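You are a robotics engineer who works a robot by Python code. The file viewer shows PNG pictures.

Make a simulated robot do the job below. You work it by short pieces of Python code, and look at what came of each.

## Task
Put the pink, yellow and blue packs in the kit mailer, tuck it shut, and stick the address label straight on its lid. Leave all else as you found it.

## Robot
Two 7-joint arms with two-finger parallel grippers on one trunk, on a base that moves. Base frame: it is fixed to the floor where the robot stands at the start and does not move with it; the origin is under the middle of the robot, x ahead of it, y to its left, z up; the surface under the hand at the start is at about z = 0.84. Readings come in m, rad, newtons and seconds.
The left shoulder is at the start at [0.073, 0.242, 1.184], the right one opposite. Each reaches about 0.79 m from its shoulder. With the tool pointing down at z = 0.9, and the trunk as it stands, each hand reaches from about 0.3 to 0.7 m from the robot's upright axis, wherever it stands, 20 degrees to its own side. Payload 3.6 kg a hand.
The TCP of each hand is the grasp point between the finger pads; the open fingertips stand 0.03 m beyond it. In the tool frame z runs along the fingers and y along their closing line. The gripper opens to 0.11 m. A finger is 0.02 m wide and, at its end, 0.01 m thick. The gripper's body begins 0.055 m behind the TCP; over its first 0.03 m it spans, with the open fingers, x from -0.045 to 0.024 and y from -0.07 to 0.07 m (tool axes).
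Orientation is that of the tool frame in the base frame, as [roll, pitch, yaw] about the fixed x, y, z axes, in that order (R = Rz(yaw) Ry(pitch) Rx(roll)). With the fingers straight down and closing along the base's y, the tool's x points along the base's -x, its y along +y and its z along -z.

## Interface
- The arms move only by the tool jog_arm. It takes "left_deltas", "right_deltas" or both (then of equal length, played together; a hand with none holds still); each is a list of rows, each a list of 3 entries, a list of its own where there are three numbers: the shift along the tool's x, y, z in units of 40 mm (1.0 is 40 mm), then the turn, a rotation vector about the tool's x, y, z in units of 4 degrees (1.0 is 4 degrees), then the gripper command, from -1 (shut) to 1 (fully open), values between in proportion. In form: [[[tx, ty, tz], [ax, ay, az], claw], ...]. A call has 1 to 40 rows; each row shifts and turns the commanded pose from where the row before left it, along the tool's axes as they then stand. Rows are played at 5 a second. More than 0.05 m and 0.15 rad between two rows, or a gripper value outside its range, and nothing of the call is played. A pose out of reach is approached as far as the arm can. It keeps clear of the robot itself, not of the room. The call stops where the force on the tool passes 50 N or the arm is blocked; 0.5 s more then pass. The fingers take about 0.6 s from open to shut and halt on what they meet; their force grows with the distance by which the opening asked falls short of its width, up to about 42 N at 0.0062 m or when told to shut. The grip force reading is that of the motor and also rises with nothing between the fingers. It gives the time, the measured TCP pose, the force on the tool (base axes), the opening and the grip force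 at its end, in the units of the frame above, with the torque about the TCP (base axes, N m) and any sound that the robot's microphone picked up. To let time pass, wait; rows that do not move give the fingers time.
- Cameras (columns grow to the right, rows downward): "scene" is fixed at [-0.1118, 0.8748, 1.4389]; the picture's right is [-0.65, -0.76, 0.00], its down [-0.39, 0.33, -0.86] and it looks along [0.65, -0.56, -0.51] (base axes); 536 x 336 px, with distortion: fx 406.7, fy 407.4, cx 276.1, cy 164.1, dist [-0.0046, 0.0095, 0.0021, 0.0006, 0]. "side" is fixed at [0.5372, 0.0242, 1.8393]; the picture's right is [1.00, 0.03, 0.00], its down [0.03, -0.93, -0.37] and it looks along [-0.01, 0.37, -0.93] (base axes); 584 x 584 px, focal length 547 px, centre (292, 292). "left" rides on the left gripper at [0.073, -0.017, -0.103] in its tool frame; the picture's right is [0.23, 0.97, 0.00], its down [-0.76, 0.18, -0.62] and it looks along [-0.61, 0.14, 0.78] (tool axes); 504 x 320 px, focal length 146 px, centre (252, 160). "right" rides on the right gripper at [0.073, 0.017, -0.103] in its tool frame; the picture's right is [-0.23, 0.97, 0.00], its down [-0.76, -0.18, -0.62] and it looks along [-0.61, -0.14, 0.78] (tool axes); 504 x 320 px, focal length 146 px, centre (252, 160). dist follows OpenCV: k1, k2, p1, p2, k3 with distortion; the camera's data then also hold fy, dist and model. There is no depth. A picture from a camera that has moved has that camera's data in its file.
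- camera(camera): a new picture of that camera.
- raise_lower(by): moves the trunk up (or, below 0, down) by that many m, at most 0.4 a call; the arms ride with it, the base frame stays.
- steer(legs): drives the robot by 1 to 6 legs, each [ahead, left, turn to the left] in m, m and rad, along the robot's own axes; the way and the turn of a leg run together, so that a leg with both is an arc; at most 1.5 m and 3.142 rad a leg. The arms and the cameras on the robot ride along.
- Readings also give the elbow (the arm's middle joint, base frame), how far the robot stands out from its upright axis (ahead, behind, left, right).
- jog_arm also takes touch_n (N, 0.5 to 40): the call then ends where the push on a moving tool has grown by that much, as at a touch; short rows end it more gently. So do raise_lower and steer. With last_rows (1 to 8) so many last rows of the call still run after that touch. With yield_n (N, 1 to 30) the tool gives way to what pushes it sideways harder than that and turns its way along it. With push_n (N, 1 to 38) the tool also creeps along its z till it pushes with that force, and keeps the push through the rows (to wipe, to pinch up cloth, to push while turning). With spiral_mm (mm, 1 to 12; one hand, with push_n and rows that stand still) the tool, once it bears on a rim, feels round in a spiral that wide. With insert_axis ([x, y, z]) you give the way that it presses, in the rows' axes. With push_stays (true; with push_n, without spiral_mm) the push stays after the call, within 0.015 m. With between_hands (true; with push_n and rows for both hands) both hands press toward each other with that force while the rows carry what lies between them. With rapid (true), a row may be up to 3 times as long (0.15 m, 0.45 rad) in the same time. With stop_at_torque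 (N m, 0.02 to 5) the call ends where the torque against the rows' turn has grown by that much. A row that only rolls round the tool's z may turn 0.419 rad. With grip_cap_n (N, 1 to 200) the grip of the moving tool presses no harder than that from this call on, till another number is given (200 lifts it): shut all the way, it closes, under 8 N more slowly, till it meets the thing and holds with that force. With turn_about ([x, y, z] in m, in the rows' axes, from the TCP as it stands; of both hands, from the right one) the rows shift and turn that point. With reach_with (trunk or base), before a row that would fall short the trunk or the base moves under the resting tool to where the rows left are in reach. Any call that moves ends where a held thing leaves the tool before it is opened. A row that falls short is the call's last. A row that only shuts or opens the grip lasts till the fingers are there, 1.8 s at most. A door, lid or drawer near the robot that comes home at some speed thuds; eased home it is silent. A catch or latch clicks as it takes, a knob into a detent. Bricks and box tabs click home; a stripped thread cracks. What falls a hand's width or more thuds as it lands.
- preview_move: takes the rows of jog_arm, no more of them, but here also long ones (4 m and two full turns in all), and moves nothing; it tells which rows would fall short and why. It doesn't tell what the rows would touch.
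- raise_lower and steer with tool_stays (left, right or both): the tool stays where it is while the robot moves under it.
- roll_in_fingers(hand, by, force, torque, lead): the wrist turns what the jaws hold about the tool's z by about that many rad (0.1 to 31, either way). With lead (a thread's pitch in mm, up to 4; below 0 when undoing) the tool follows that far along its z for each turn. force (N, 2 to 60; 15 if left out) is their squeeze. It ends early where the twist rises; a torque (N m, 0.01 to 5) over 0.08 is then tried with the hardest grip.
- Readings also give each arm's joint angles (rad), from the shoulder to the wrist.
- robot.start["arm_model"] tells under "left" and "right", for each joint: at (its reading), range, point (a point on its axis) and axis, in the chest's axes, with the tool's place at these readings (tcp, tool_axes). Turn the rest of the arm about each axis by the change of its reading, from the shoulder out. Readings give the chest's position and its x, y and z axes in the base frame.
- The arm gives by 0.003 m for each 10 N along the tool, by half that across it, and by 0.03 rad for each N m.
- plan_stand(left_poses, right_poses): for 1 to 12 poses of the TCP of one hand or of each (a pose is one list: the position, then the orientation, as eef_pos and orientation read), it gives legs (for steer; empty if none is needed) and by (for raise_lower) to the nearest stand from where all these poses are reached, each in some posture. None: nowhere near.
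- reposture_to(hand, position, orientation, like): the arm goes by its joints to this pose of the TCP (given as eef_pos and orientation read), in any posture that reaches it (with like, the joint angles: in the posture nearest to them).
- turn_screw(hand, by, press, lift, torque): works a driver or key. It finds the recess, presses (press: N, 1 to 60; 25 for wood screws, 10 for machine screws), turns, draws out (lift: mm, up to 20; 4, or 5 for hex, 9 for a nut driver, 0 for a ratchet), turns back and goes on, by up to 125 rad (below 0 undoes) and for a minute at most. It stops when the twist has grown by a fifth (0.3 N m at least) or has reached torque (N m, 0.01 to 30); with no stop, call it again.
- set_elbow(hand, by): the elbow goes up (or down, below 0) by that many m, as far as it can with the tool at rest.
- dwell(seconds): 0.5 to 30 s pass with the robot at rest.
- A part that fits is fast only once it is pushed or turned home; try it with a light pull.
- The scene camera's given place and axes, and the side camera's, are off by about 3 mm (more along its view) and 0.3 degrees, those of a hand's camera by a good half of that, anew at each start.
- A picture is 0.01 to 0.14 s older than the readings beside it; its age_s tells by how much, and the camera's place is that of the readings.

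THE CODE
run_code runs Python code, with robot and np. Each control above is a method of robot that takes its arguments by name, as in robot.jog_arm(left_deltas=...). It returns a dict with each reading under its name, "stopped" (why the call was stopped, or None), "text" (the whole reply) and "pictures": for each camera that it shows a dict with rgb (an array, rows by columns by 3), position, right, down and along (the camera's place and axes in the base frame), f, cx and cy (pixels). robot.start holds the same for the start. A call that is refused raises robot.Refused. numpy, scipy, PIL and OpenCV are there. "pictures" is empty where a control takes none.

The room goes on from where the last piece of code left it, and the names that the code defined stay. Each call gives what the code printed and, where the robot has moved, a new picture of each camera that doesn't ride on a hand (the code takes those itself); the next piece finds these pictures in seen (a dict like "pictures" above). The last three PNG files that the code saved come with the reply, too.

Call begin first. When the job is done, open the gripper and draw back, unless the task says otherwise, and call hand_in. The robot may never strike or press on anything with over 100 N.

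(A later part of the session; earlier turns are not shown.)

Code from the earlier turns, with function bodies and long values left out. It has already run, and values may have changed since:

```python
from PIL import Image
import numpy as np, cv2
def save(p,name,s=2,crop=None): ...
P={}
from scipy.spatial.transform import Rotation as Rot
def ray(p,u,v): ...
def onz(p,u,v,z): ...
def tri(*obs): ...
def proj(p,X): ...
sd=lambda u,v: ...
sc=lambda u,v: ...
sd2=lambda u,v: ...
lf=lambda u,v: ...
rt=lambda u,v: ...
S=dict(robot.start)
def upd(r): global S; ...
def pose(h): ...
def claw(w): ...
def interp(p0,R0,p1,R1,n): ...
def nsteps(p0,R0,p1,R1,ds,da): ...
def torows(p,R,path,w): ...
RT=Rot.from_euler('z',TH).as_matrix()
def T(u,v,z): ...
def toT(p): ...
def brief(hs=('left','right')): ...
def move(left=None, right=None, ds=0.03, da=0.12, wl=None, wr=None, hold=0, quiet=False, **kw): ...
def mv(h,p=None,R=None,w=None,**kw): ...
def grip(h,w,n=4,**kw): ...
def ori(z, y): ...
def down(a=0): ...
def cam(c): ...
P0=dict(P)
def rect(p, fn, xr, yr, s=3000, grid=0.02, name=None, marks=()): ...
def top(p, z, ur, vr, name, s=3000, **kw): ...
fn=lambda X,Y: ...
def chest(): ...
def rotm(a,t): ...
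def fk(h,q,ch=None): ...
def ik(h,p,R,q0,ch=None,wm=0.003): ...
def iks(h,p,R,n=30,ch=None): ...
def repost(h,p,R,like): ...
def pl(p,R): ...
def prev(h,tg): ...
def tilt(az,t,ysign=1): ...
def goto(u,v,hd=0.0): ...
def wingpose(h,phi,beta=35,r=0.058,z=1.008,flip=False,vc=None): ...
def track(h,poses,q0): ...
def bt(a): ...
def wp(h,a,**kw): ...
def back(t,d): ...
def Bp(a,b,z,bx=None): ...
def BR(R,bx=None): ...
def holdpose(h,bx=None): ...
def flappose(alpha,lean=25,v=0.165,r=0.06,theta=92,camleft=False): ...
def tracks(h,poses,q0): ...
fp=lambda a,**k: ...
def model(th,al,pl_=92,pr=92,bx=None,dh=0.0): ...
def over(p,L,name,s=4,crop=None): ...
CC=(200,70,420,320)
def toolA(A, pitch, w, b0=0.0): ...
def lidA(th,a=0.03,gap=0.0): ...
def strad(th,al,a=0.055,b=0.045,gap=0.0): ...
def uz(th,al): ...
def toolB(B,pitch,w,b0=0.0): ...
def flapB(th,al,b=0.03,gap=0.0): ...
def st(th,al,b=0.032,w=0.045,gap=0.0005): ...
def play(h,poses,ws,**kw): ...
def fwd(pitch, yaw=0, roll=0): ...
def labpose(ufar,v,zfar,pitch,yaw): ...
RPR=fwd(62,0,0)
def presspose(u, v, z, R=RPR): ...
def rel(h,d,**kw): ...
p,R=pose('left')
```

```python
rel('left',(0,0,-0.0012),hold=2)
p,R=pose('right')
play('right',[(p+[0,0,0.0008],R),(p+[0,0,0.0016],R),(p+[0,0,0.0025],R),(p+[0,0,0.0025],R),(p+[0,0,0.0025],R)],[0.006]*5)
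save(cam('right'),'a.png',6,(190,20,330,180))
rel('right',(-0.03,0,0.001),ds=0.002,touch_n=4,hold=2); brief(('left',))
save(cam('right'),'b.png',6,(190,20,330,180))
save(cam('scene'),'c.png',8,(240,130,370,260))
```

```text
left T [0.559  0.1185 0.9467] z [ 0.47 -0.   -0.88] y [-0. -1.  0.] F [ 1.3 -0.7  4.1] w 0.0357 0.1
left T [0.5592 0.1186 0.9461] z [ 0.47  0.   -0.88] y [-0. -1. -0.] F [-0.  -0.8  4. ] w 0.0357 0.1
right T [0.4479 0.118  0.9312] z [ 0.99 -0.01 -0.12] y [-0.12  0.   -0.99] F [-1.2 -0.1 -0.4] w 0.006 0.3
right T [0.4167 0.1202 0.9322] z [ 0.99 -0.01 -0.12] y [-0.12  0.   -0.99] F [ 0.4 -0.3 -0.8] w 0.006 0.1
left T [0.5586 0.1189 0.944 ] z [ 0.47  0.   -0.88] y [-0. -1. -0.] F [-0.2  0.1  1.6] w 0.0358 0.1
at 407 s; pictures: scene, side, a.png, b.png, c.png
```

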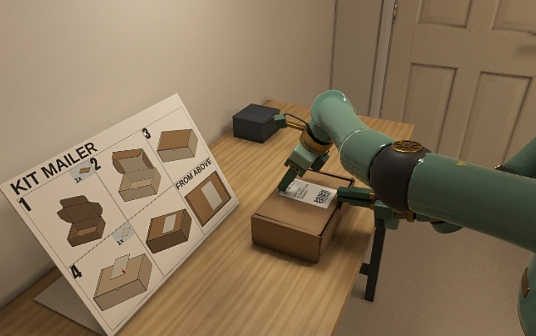

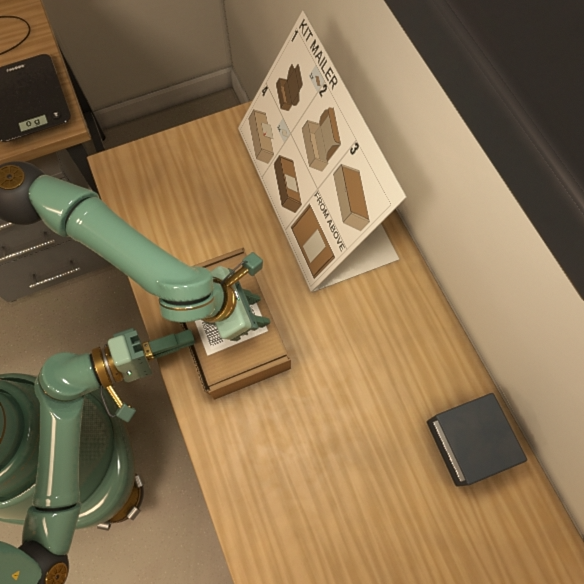

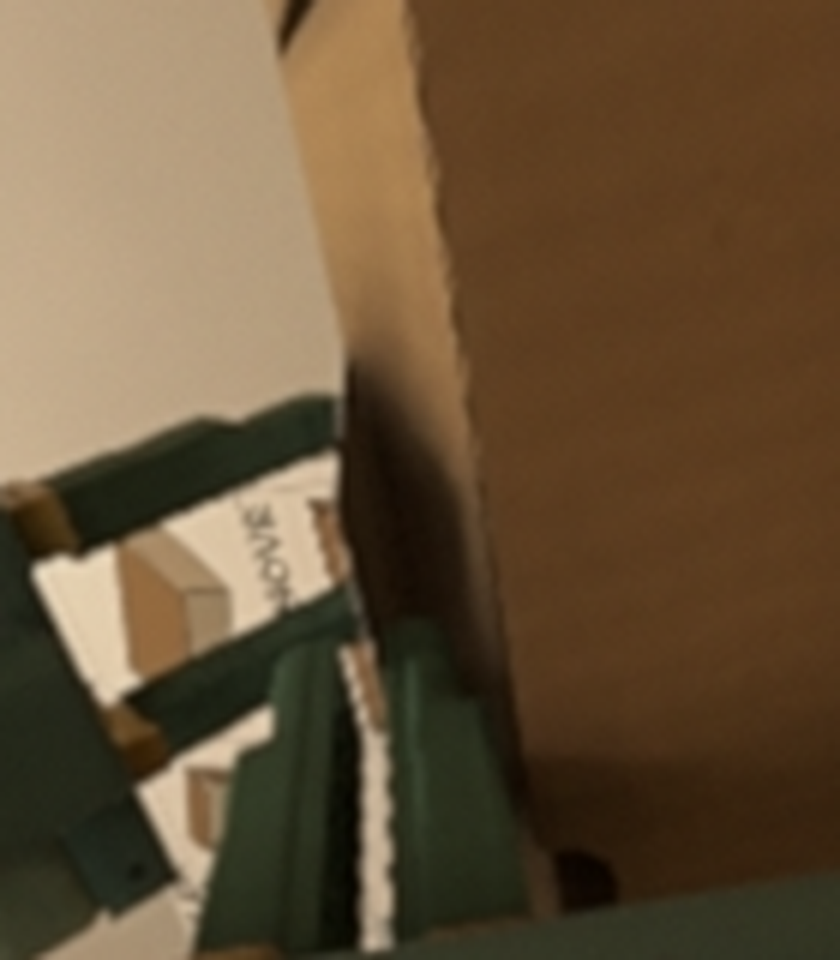

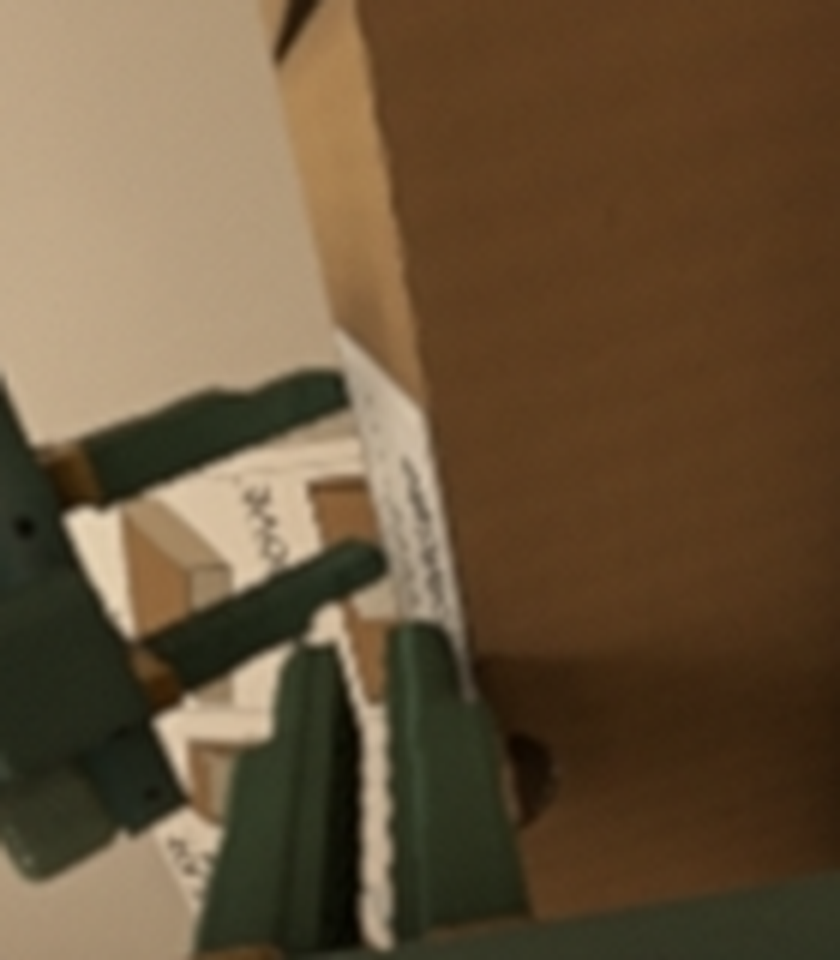

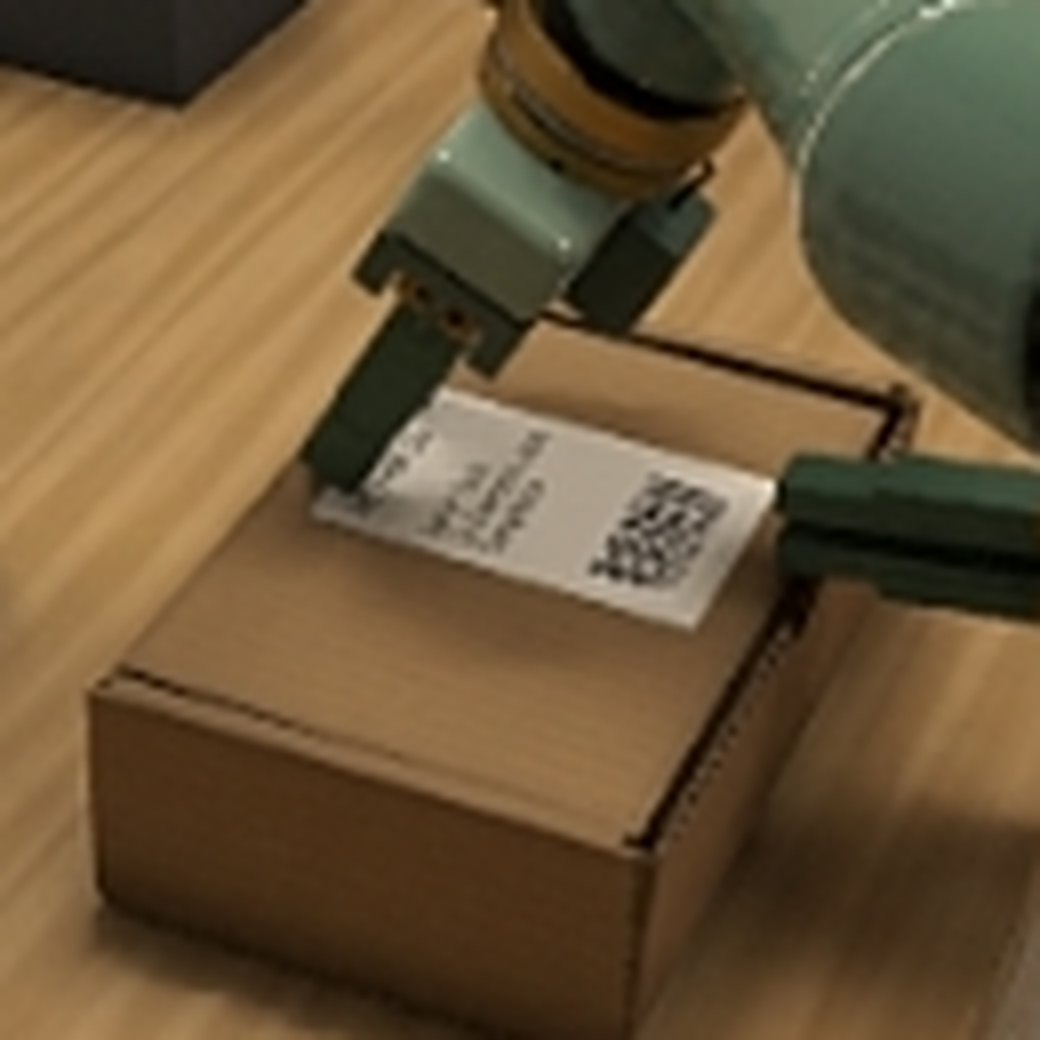

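```python
move(right=[(T(0.40,0.10,0.96),pose('right')[1]),(T(0.44,-0.12,1.0),fwd(10,0,90))],ds=0.02)
rel('left',(0,0,-0.004),ds=0.0007,touch_n=5)
upd(robot.dwell(seconds=1.5));brief(('left',)); print(S['text'])
rel('left',(0,0,0.03),ds=0.004)
move(left=presspose(0.53,0.30,1.03))
top(cam('side'),0.912,(0.40,0.64),(-0.02,0.30),'a.png')
```

```text
right T [ 0.4396 -0.1212  0.9998] z [ 0.99 -0.   -0.17] y [-0.17  0.   -0.99] F [0.3 0.2 0.5] w 0.006 0.0
left T [0.5589 0.1185 0.944 ] z [ 0.47  0.   -0.88] y [-0. -1. -0.] F [-0.5  0.7  2.2] w 0.0358 0.0
STOPPED stopped in row 6 (left hand): the force on the tool changed by as much as was asked; the commanded pose now lies on the row's line, as far along as the tool got
left T [0.5589 0.1185 0.944 ] z [ 0.47  0.   -0.88] y [-0. -1. -0.] F [-0.7  0.9  2.5] w 0.0358 0.0
time_s: 413.6
left_eef_pos: [0.4594, 0.3396, 0.944]
left_orientation: [-3.14, -0.489, 0.425]
left_force: [-1.0, 0.5, 2.5]
left_mean force: [-0.21, 0.39, 2.38]
left_torque: [-0.01, 0.04, 0.01]
left_grip_width: 0.0358
left_grasp_force: 0.0
left_joint angles: [1.597, -0.209, -1.628, 0.813, -2.498, 1.459, 0.709]
left_elbow: [0.1248, 0.4404, 1.1416]
right_eef_pos: [0.4507, 0.0722, 1.0003]
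right_orientation: [-1.743, 0.001, -1.147]
right_force: [0.0, 0.2, 0.1]
right_mean force: [0.04, 0.09, -0.02]
right_torque: [-0.01, 0.01, 0.0]
right_grip_width: 0.006
right_grasp_force: 0.1
right_joint angles: [0.344, 1.187, -0.606, 2.281, -0.065, -1.031, 0.176]
right_elbow: [0.1764, -0.2735, 1.0562]
trunk travel left (down, up): [-0.299, 0.464]
robot x, y, heading: [-0.1521, 0.1543, 0.425]
stands out: [0.668, 0.304, 0.305, 0.6]
chest position: [-0.1014, 0.1748, 1.185]
chest axes: [[0.9007, 0.4082, -0.1485], [-0.4128, 0.9108, 0.0001], [0.1353, 0.0612, 0.9889]]
left T [0.5591 0.1174 0.9748] z [ 0.47  0.   -0.88] y [-0. -1. -0.] F [-0.3 -1.4  0.1] w 0.0358 0.1
left T [0.5234 0.2985 1.0606] z [ 0.47  0.01 -0.88] y [ 0.01 -1.   -0.01] F [ 0.8  0.5 -0.5] w 0.0358 0.0
at 418 s; pictures: scene, side, a.png
```

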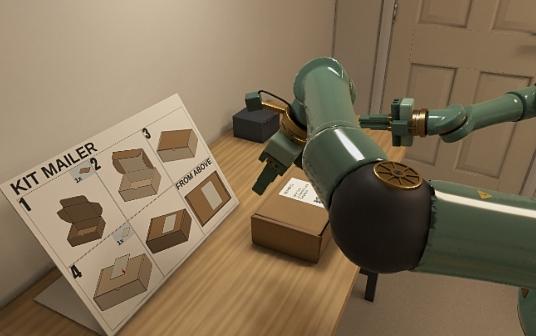

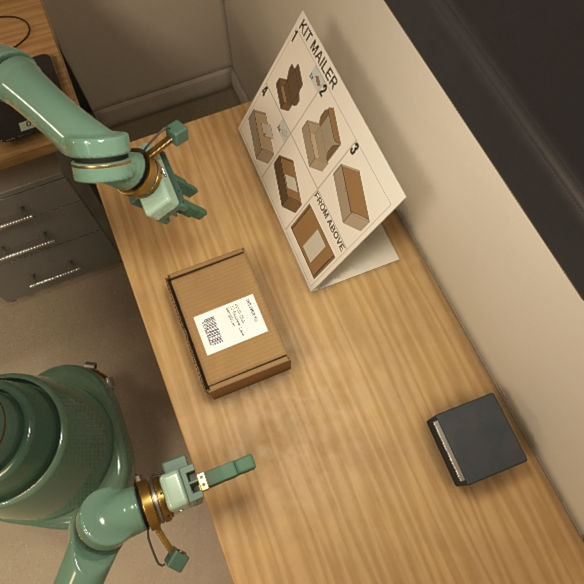

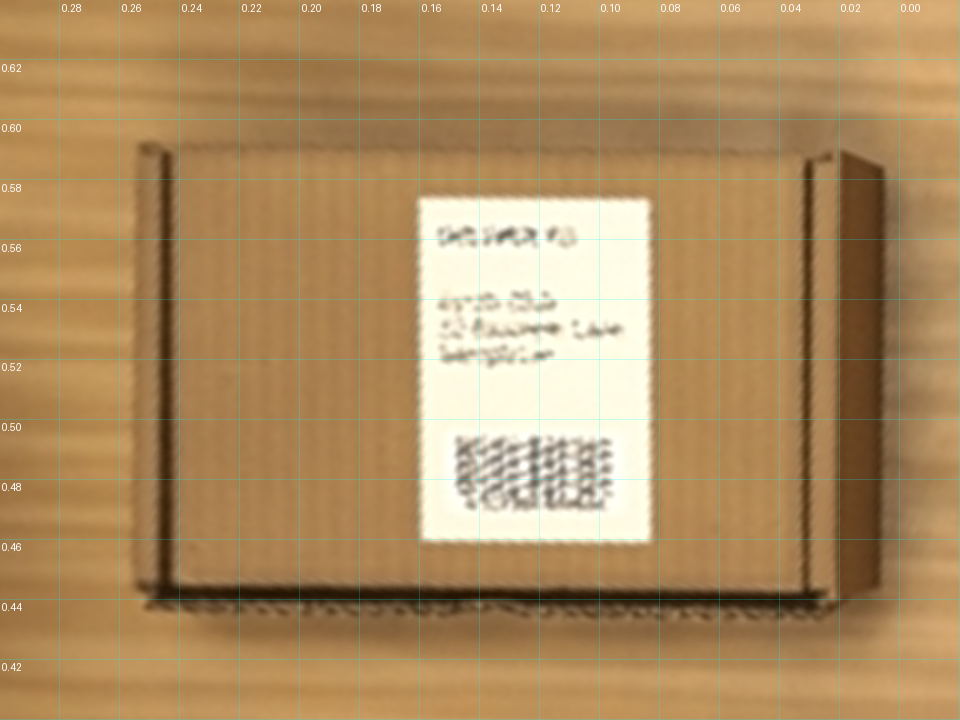

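```python
move(left=(T(0.44,0.33,1.06),down(179)))
goto(0.01,0.15); brief()
RV=down(179.5)
def dab(u,v,w,F=8):
    mv('left',T(u,v,0.955),RV,w=w,hold=2,quiet=True)
    mv('left',T(u,v,0.936),RV,ds=0.002,touch_n=3,quiet=True)
    r=upd(robot.jog_arm(left_deltas=[[[0,0,0],[0,0,0],claw(w)]]*10,push_n=F))
    p=toT(pose('left')[0]); print(p,toT(S['left_force']).round(1),r['stopped'],[l for l in r['text'].split('\n') if any(k in l for k in ('sound','click','heard','push'))])
    mv('left',T(p[0],p[1],0.958),RV,ds=0.008,quiet=True)
mv('left',T(0.517,0.121,0.99),RV,w=0.0)
dab(0.517,0.121,0.002)
dab(0.517,0.121,0.045)
save(cam('scene'),'c.png',8,(240,130,370,260))
```

```text
left T [0.4402 0.3323 1.06  ] z [-0. -0. -1.] y [-0.02 -1.    0.  ] F [ 0.8  0.6 -0.1] w 0.0358 0.1
base [0.0142 0.1421 0.    ] -0.14929370694001295 None
left T [0.5244 0.2792 1.0597] z [-0. -0. -1.] y [-0.02 -1.    0.  ] F [ 0.  -1.4 -0.1] w 0.0358 0.0
right T [ 0.5259 -0.1718  1.0007] z [ 0.99 -0.   -0.17] y [-0.17  0.   -0.99] F [-0.1 -0.3  0.7] w 0.006 0.0
left T [0.5172 0.1209 0.991 ] z [-0.  0. -1.] y [-0.01 -1.   -0.  ] F [-0.6  0.5  0.9] w 0.0003 0.1
[0.5176 0.1206 0.9429] [0.3 1.8 8. ] None []
[0.5161 0.1205 0.9413] [-0.2  1.8  7.9] None []
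at 435 s; pictures: scene, side, c.png
```

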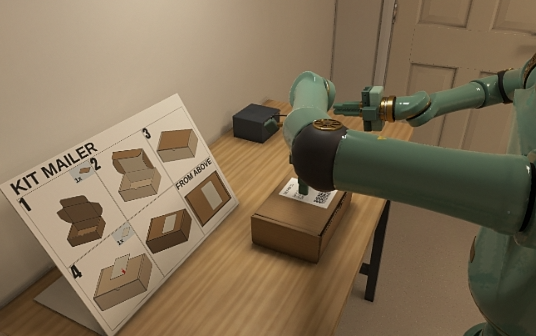

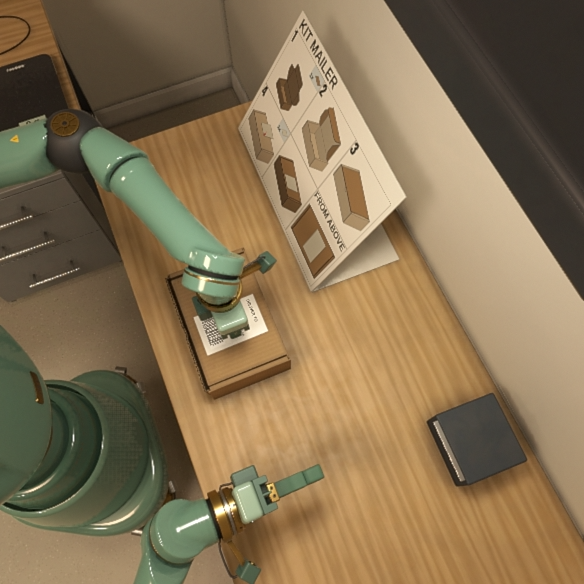

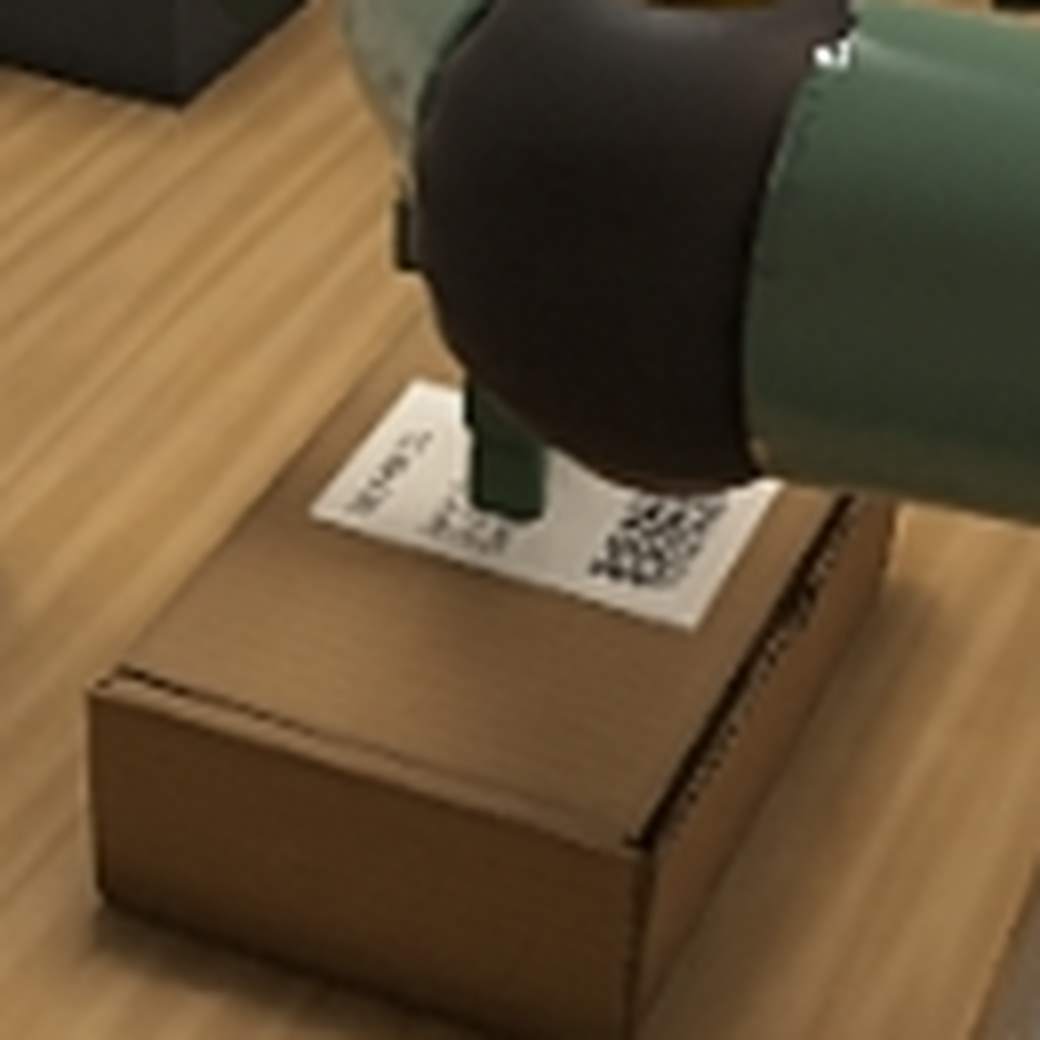

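```python
for u in (0.54,0.561,0.494,0.472):
    dab(u,0.121,0.05)
for u in (0.472,0.494,0.54,0.561):
    dab(u,0.121,0.01)
mv('left',T(0.53,0.121,1.02),RV,w=0.06)
mv('left',T(0.45,0.36,1.08),RV)
top(cam('side'),0.912,(0.40,0.64),(-0.02,0.30),'a.png')
```

```text
[0.5396 0.1204 0.9436] [0.2 2.6 7.8] None []
[0.5608 0.121  0.9433] [ 0.6 -0.5  7.2] None []
[0.4948 0.1214 0.942 ] [0.7 1.9 7.9] None []
[0.4727 0.1215 0.9414] [-1.3  1.8  8.1] None []
[0.4714 0.1242 0.9409] [-2.   0.8  7.6] None []
[0.4945 0.1198 0.9409] [0.2 1.6 8.1] None []
[0.5387 0.1219 0.9432] [-1.1  1.5  7.9] None []
[0.5618 0.1231 0.9427] [-1.5  1.1  6.6] None []
left T [0.5274 0.1219 1.0194] z [ 0. -0. -1.] y [-0.01 -1.    0.  ] F [0.2 1.  0.2] w 0.0605 0.0
left T [0.4511 0.3604 1.0828] z [-0.01 -0.   -1.  ] y [-0.01 -1.    0.  ] F [-0.6  0.4 -0.2] w 0.0605 0.0
at 488 s; pictures: scene, side, a.png
```

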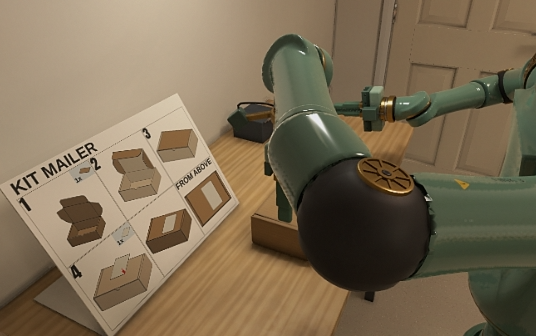

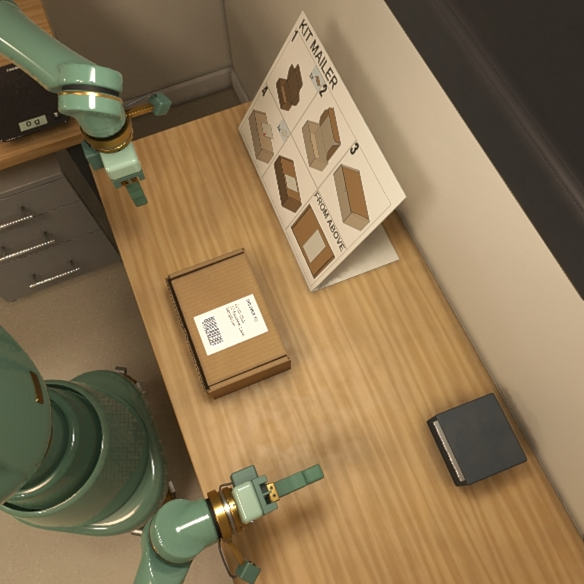

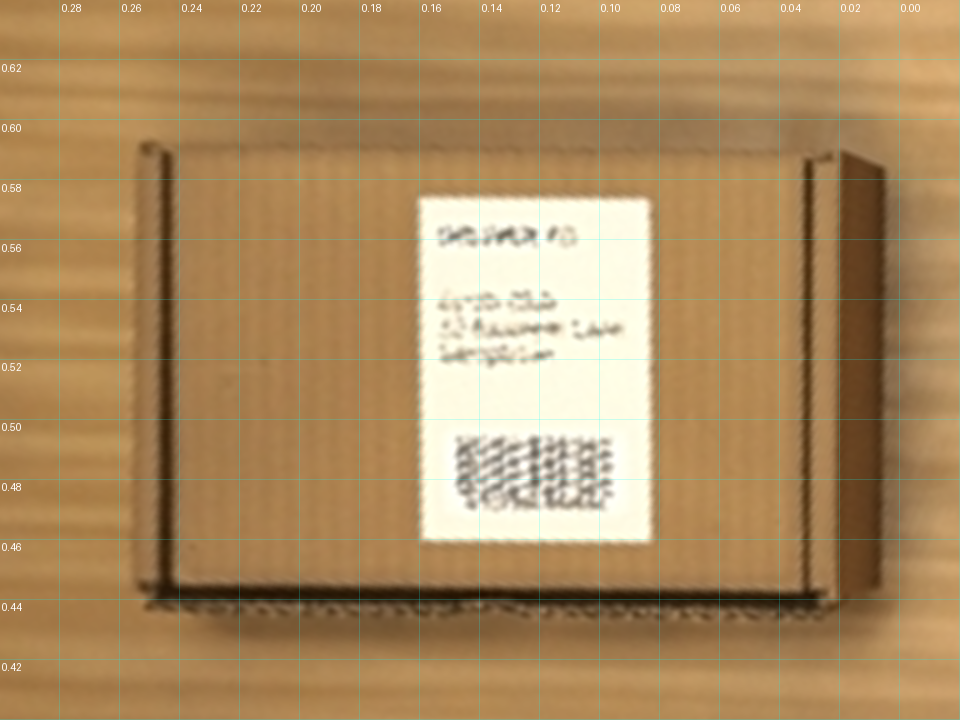

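```python
move(left=[(T(0.47,0.39,1.03),ori([0,-0.5,-0.87],[-1,0,0])),(T(0.47,0.33,0.935),ori([0,-0.85,-0.52],[-1,0,0]))],wl=0.11,hold=1)
upd(robot.dwell(seconds=20))
save(cam('left'),'a.png',5,(140,0,380,170))
top(P['left'],0.912,(0.40,0.64),(-0.02,0.30),'b.png')
```

```text
left T [0.4716 0.3286 0.9348] z [ 0.01 -0.85 -0.53] y [-1.   -0.01 -0.  ] F [ 0.  -0.4  0. ] w 0.1096 0.1
at 513 s; pictures: scene, side, a.png, b.png
```

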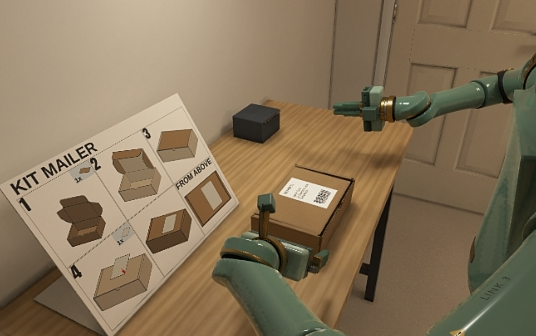

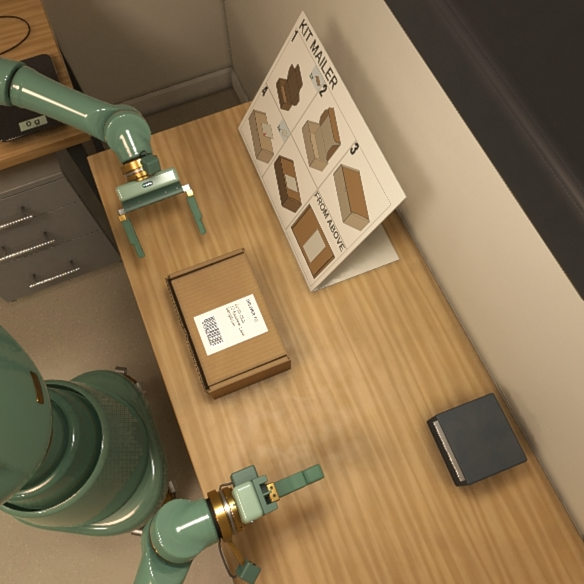

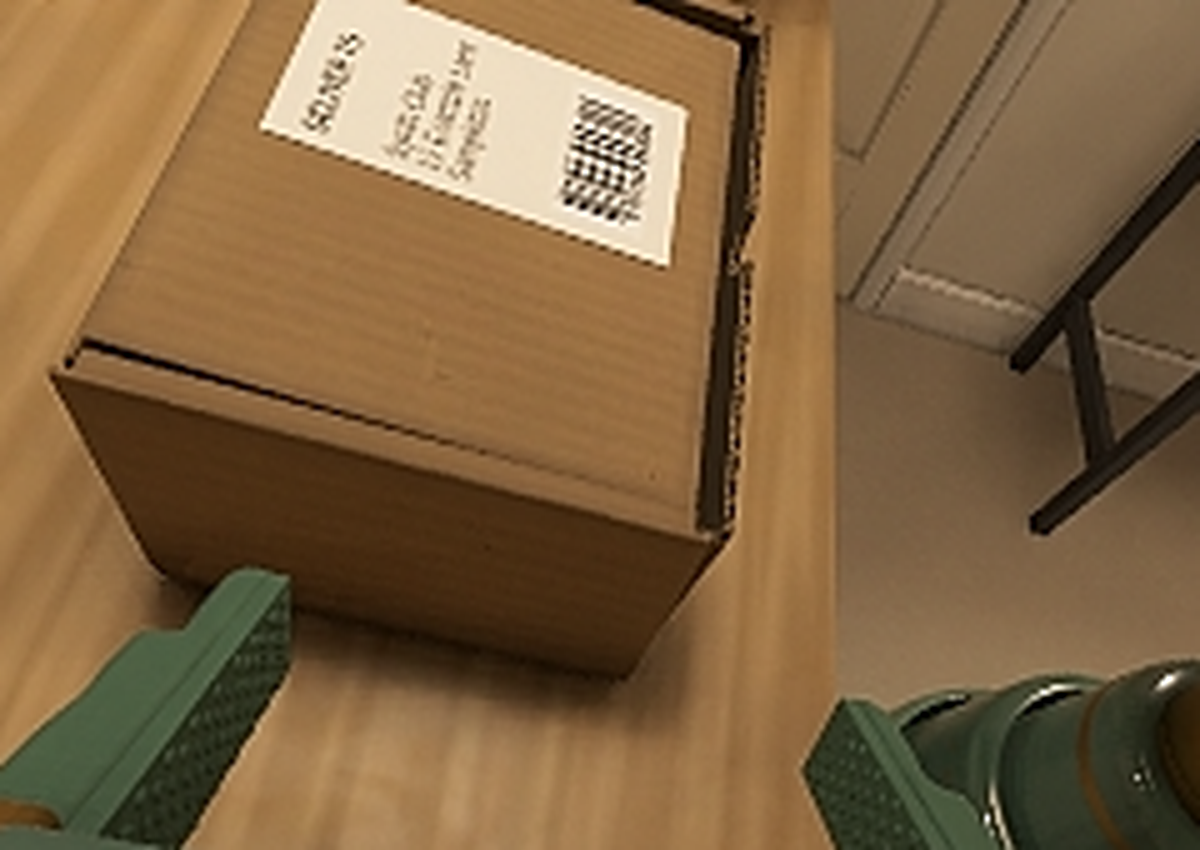

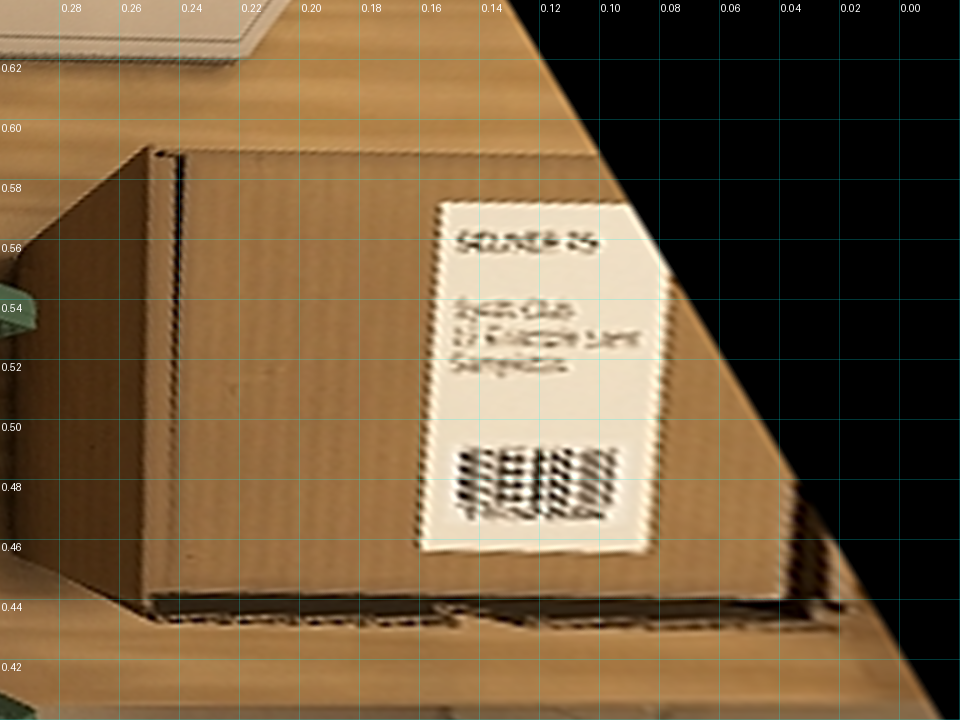

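```python
move(left=[(T(0.46,0.38,1.05),ori([0,-0.5,-0.87],[-1,0,0])),(T(0.40,0.42,1.12),down(90))],wl=0.11)
move(right=(T(0.47,-0.22,1.08),fwd(10,0,90)),wr=0.11,hold=3)
r=upd(robot.steer(legs=[[-0.10,0,0]])); brief()
upd(robot.dwell(seconds=5))
cam('side');cam('scene')
a=P['side']['rgb'].astype(int);b=P0['side']['rgb'].astype(int)
Image.fromarray(np.clip(np.abs(a-b)*3,0,255).astype('u1')).resize((1000,1000)).save('b.png')
top(P['side'],0.912,(0.40,0.64),(-0.02,0.30),'a.png')
save(P['scene'],'c.png',4,CC)
```

```text
left T [0.399  0.4209 1.1216] z [-0.01 -0.   -1.  ] y [-1.   -0.    0.01] F [0.4 0.7 0. ] w 0.1096 0.1
right T [ 0.4699 -0.2212  1.0788] z [ 0.98 -0.   -0.17] y [-0.17  0.   -0.98] F [ 0.1 -0.6  0.5] w 0.1101 0.1
left T [0.3022 0.4218 1.1195] z [-0. -0. -1.] y [-1.  0.  0.] F [ 0.  -0.7 -0.3] w 0.1096 0.0
right T [ 0.3721 -0.2212  1.0788] z [ 0.98 -0.   -0.18] y [-0.18  0.   -0.98] F [ 0.1  0.  -0.3] w 0.1101 0.0
at 523 s; pictures: scene, side, b.png, a.png, c.png
```

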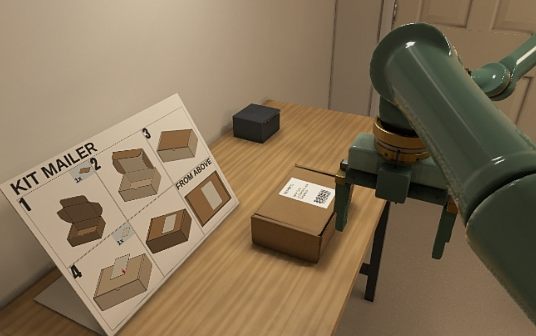

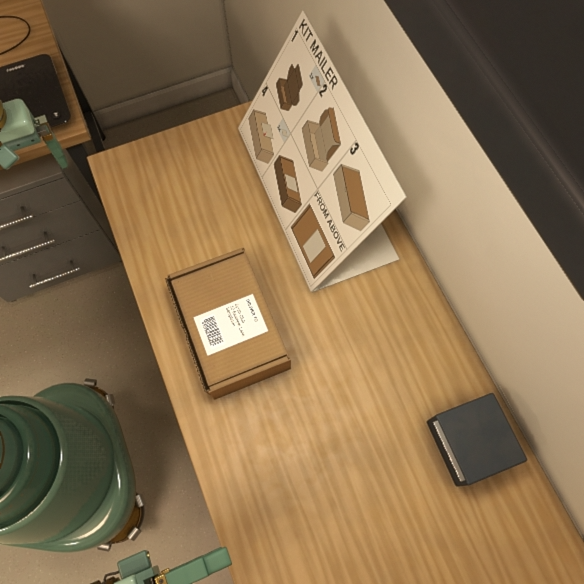

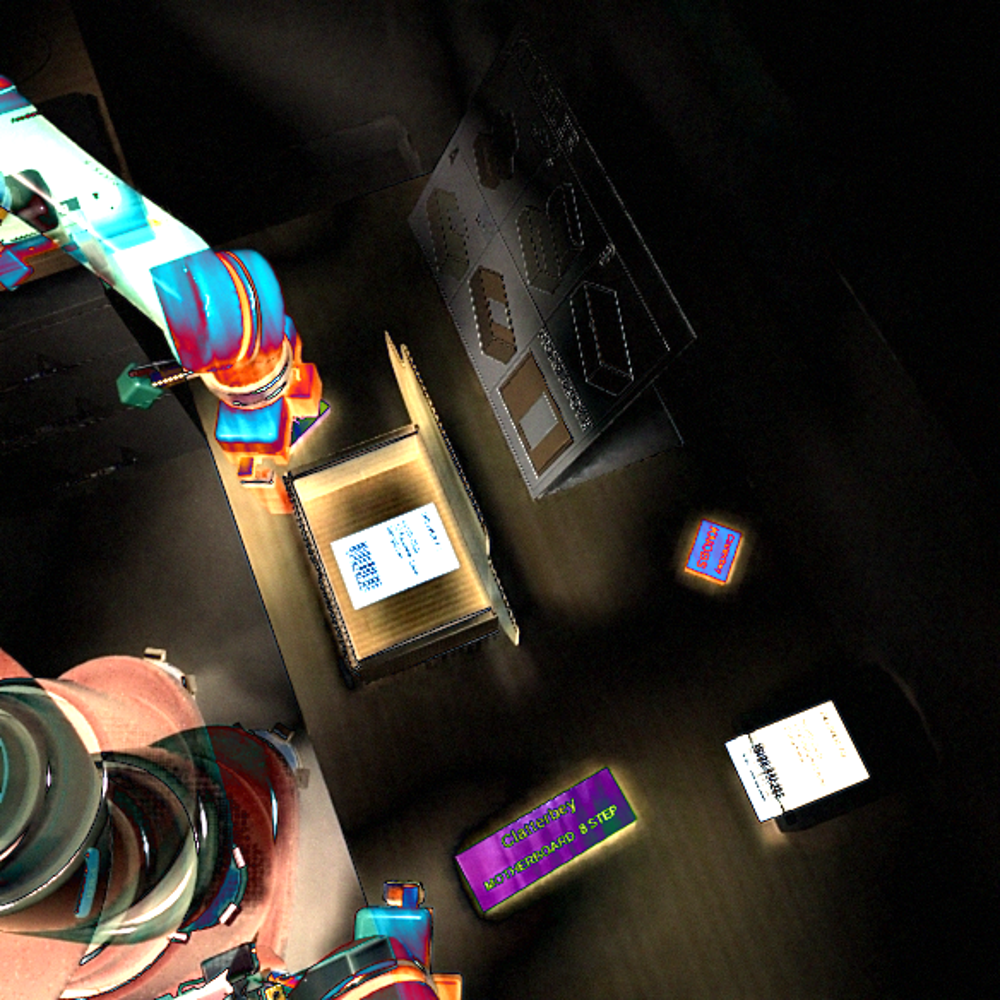

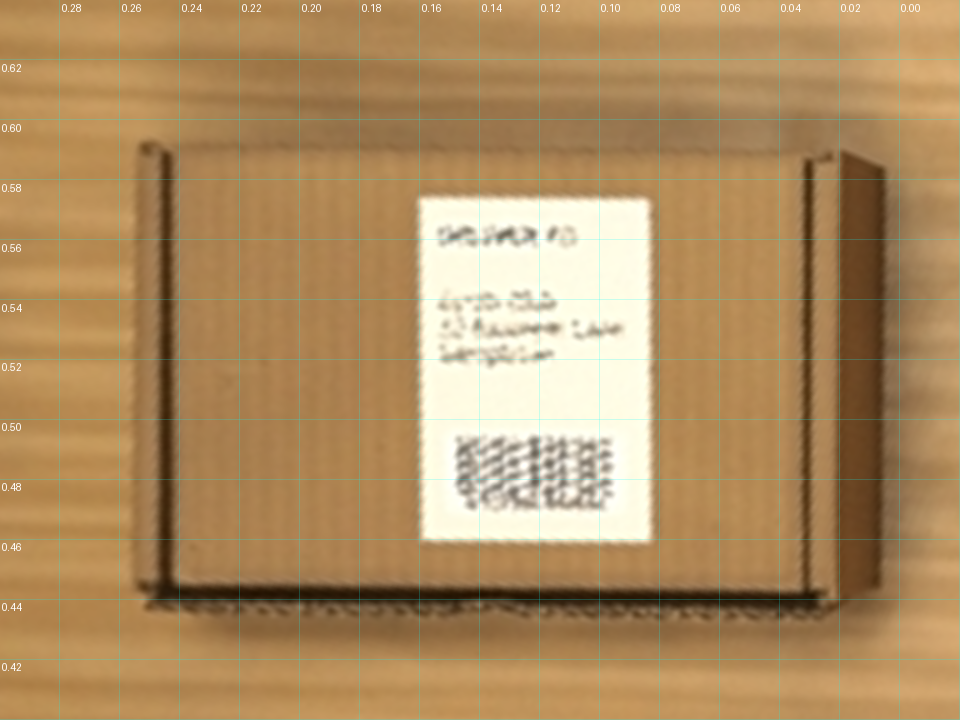

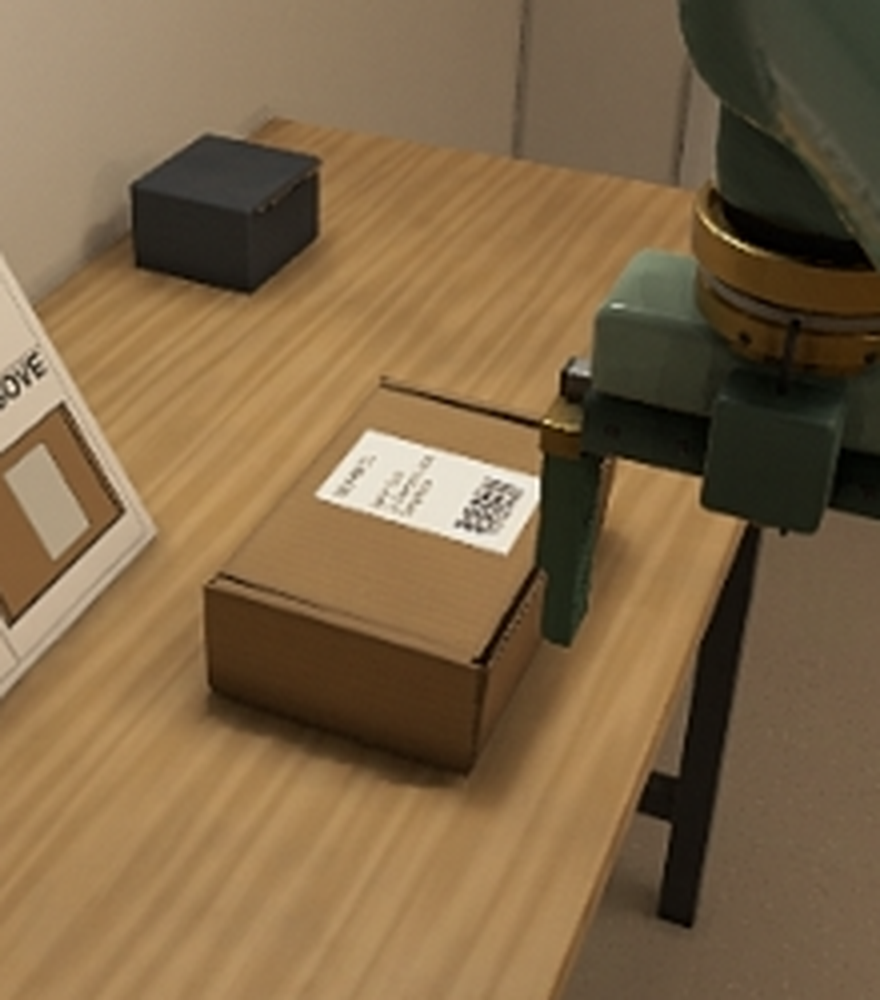

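Request:
hand_in()

```text
Handed in.
```

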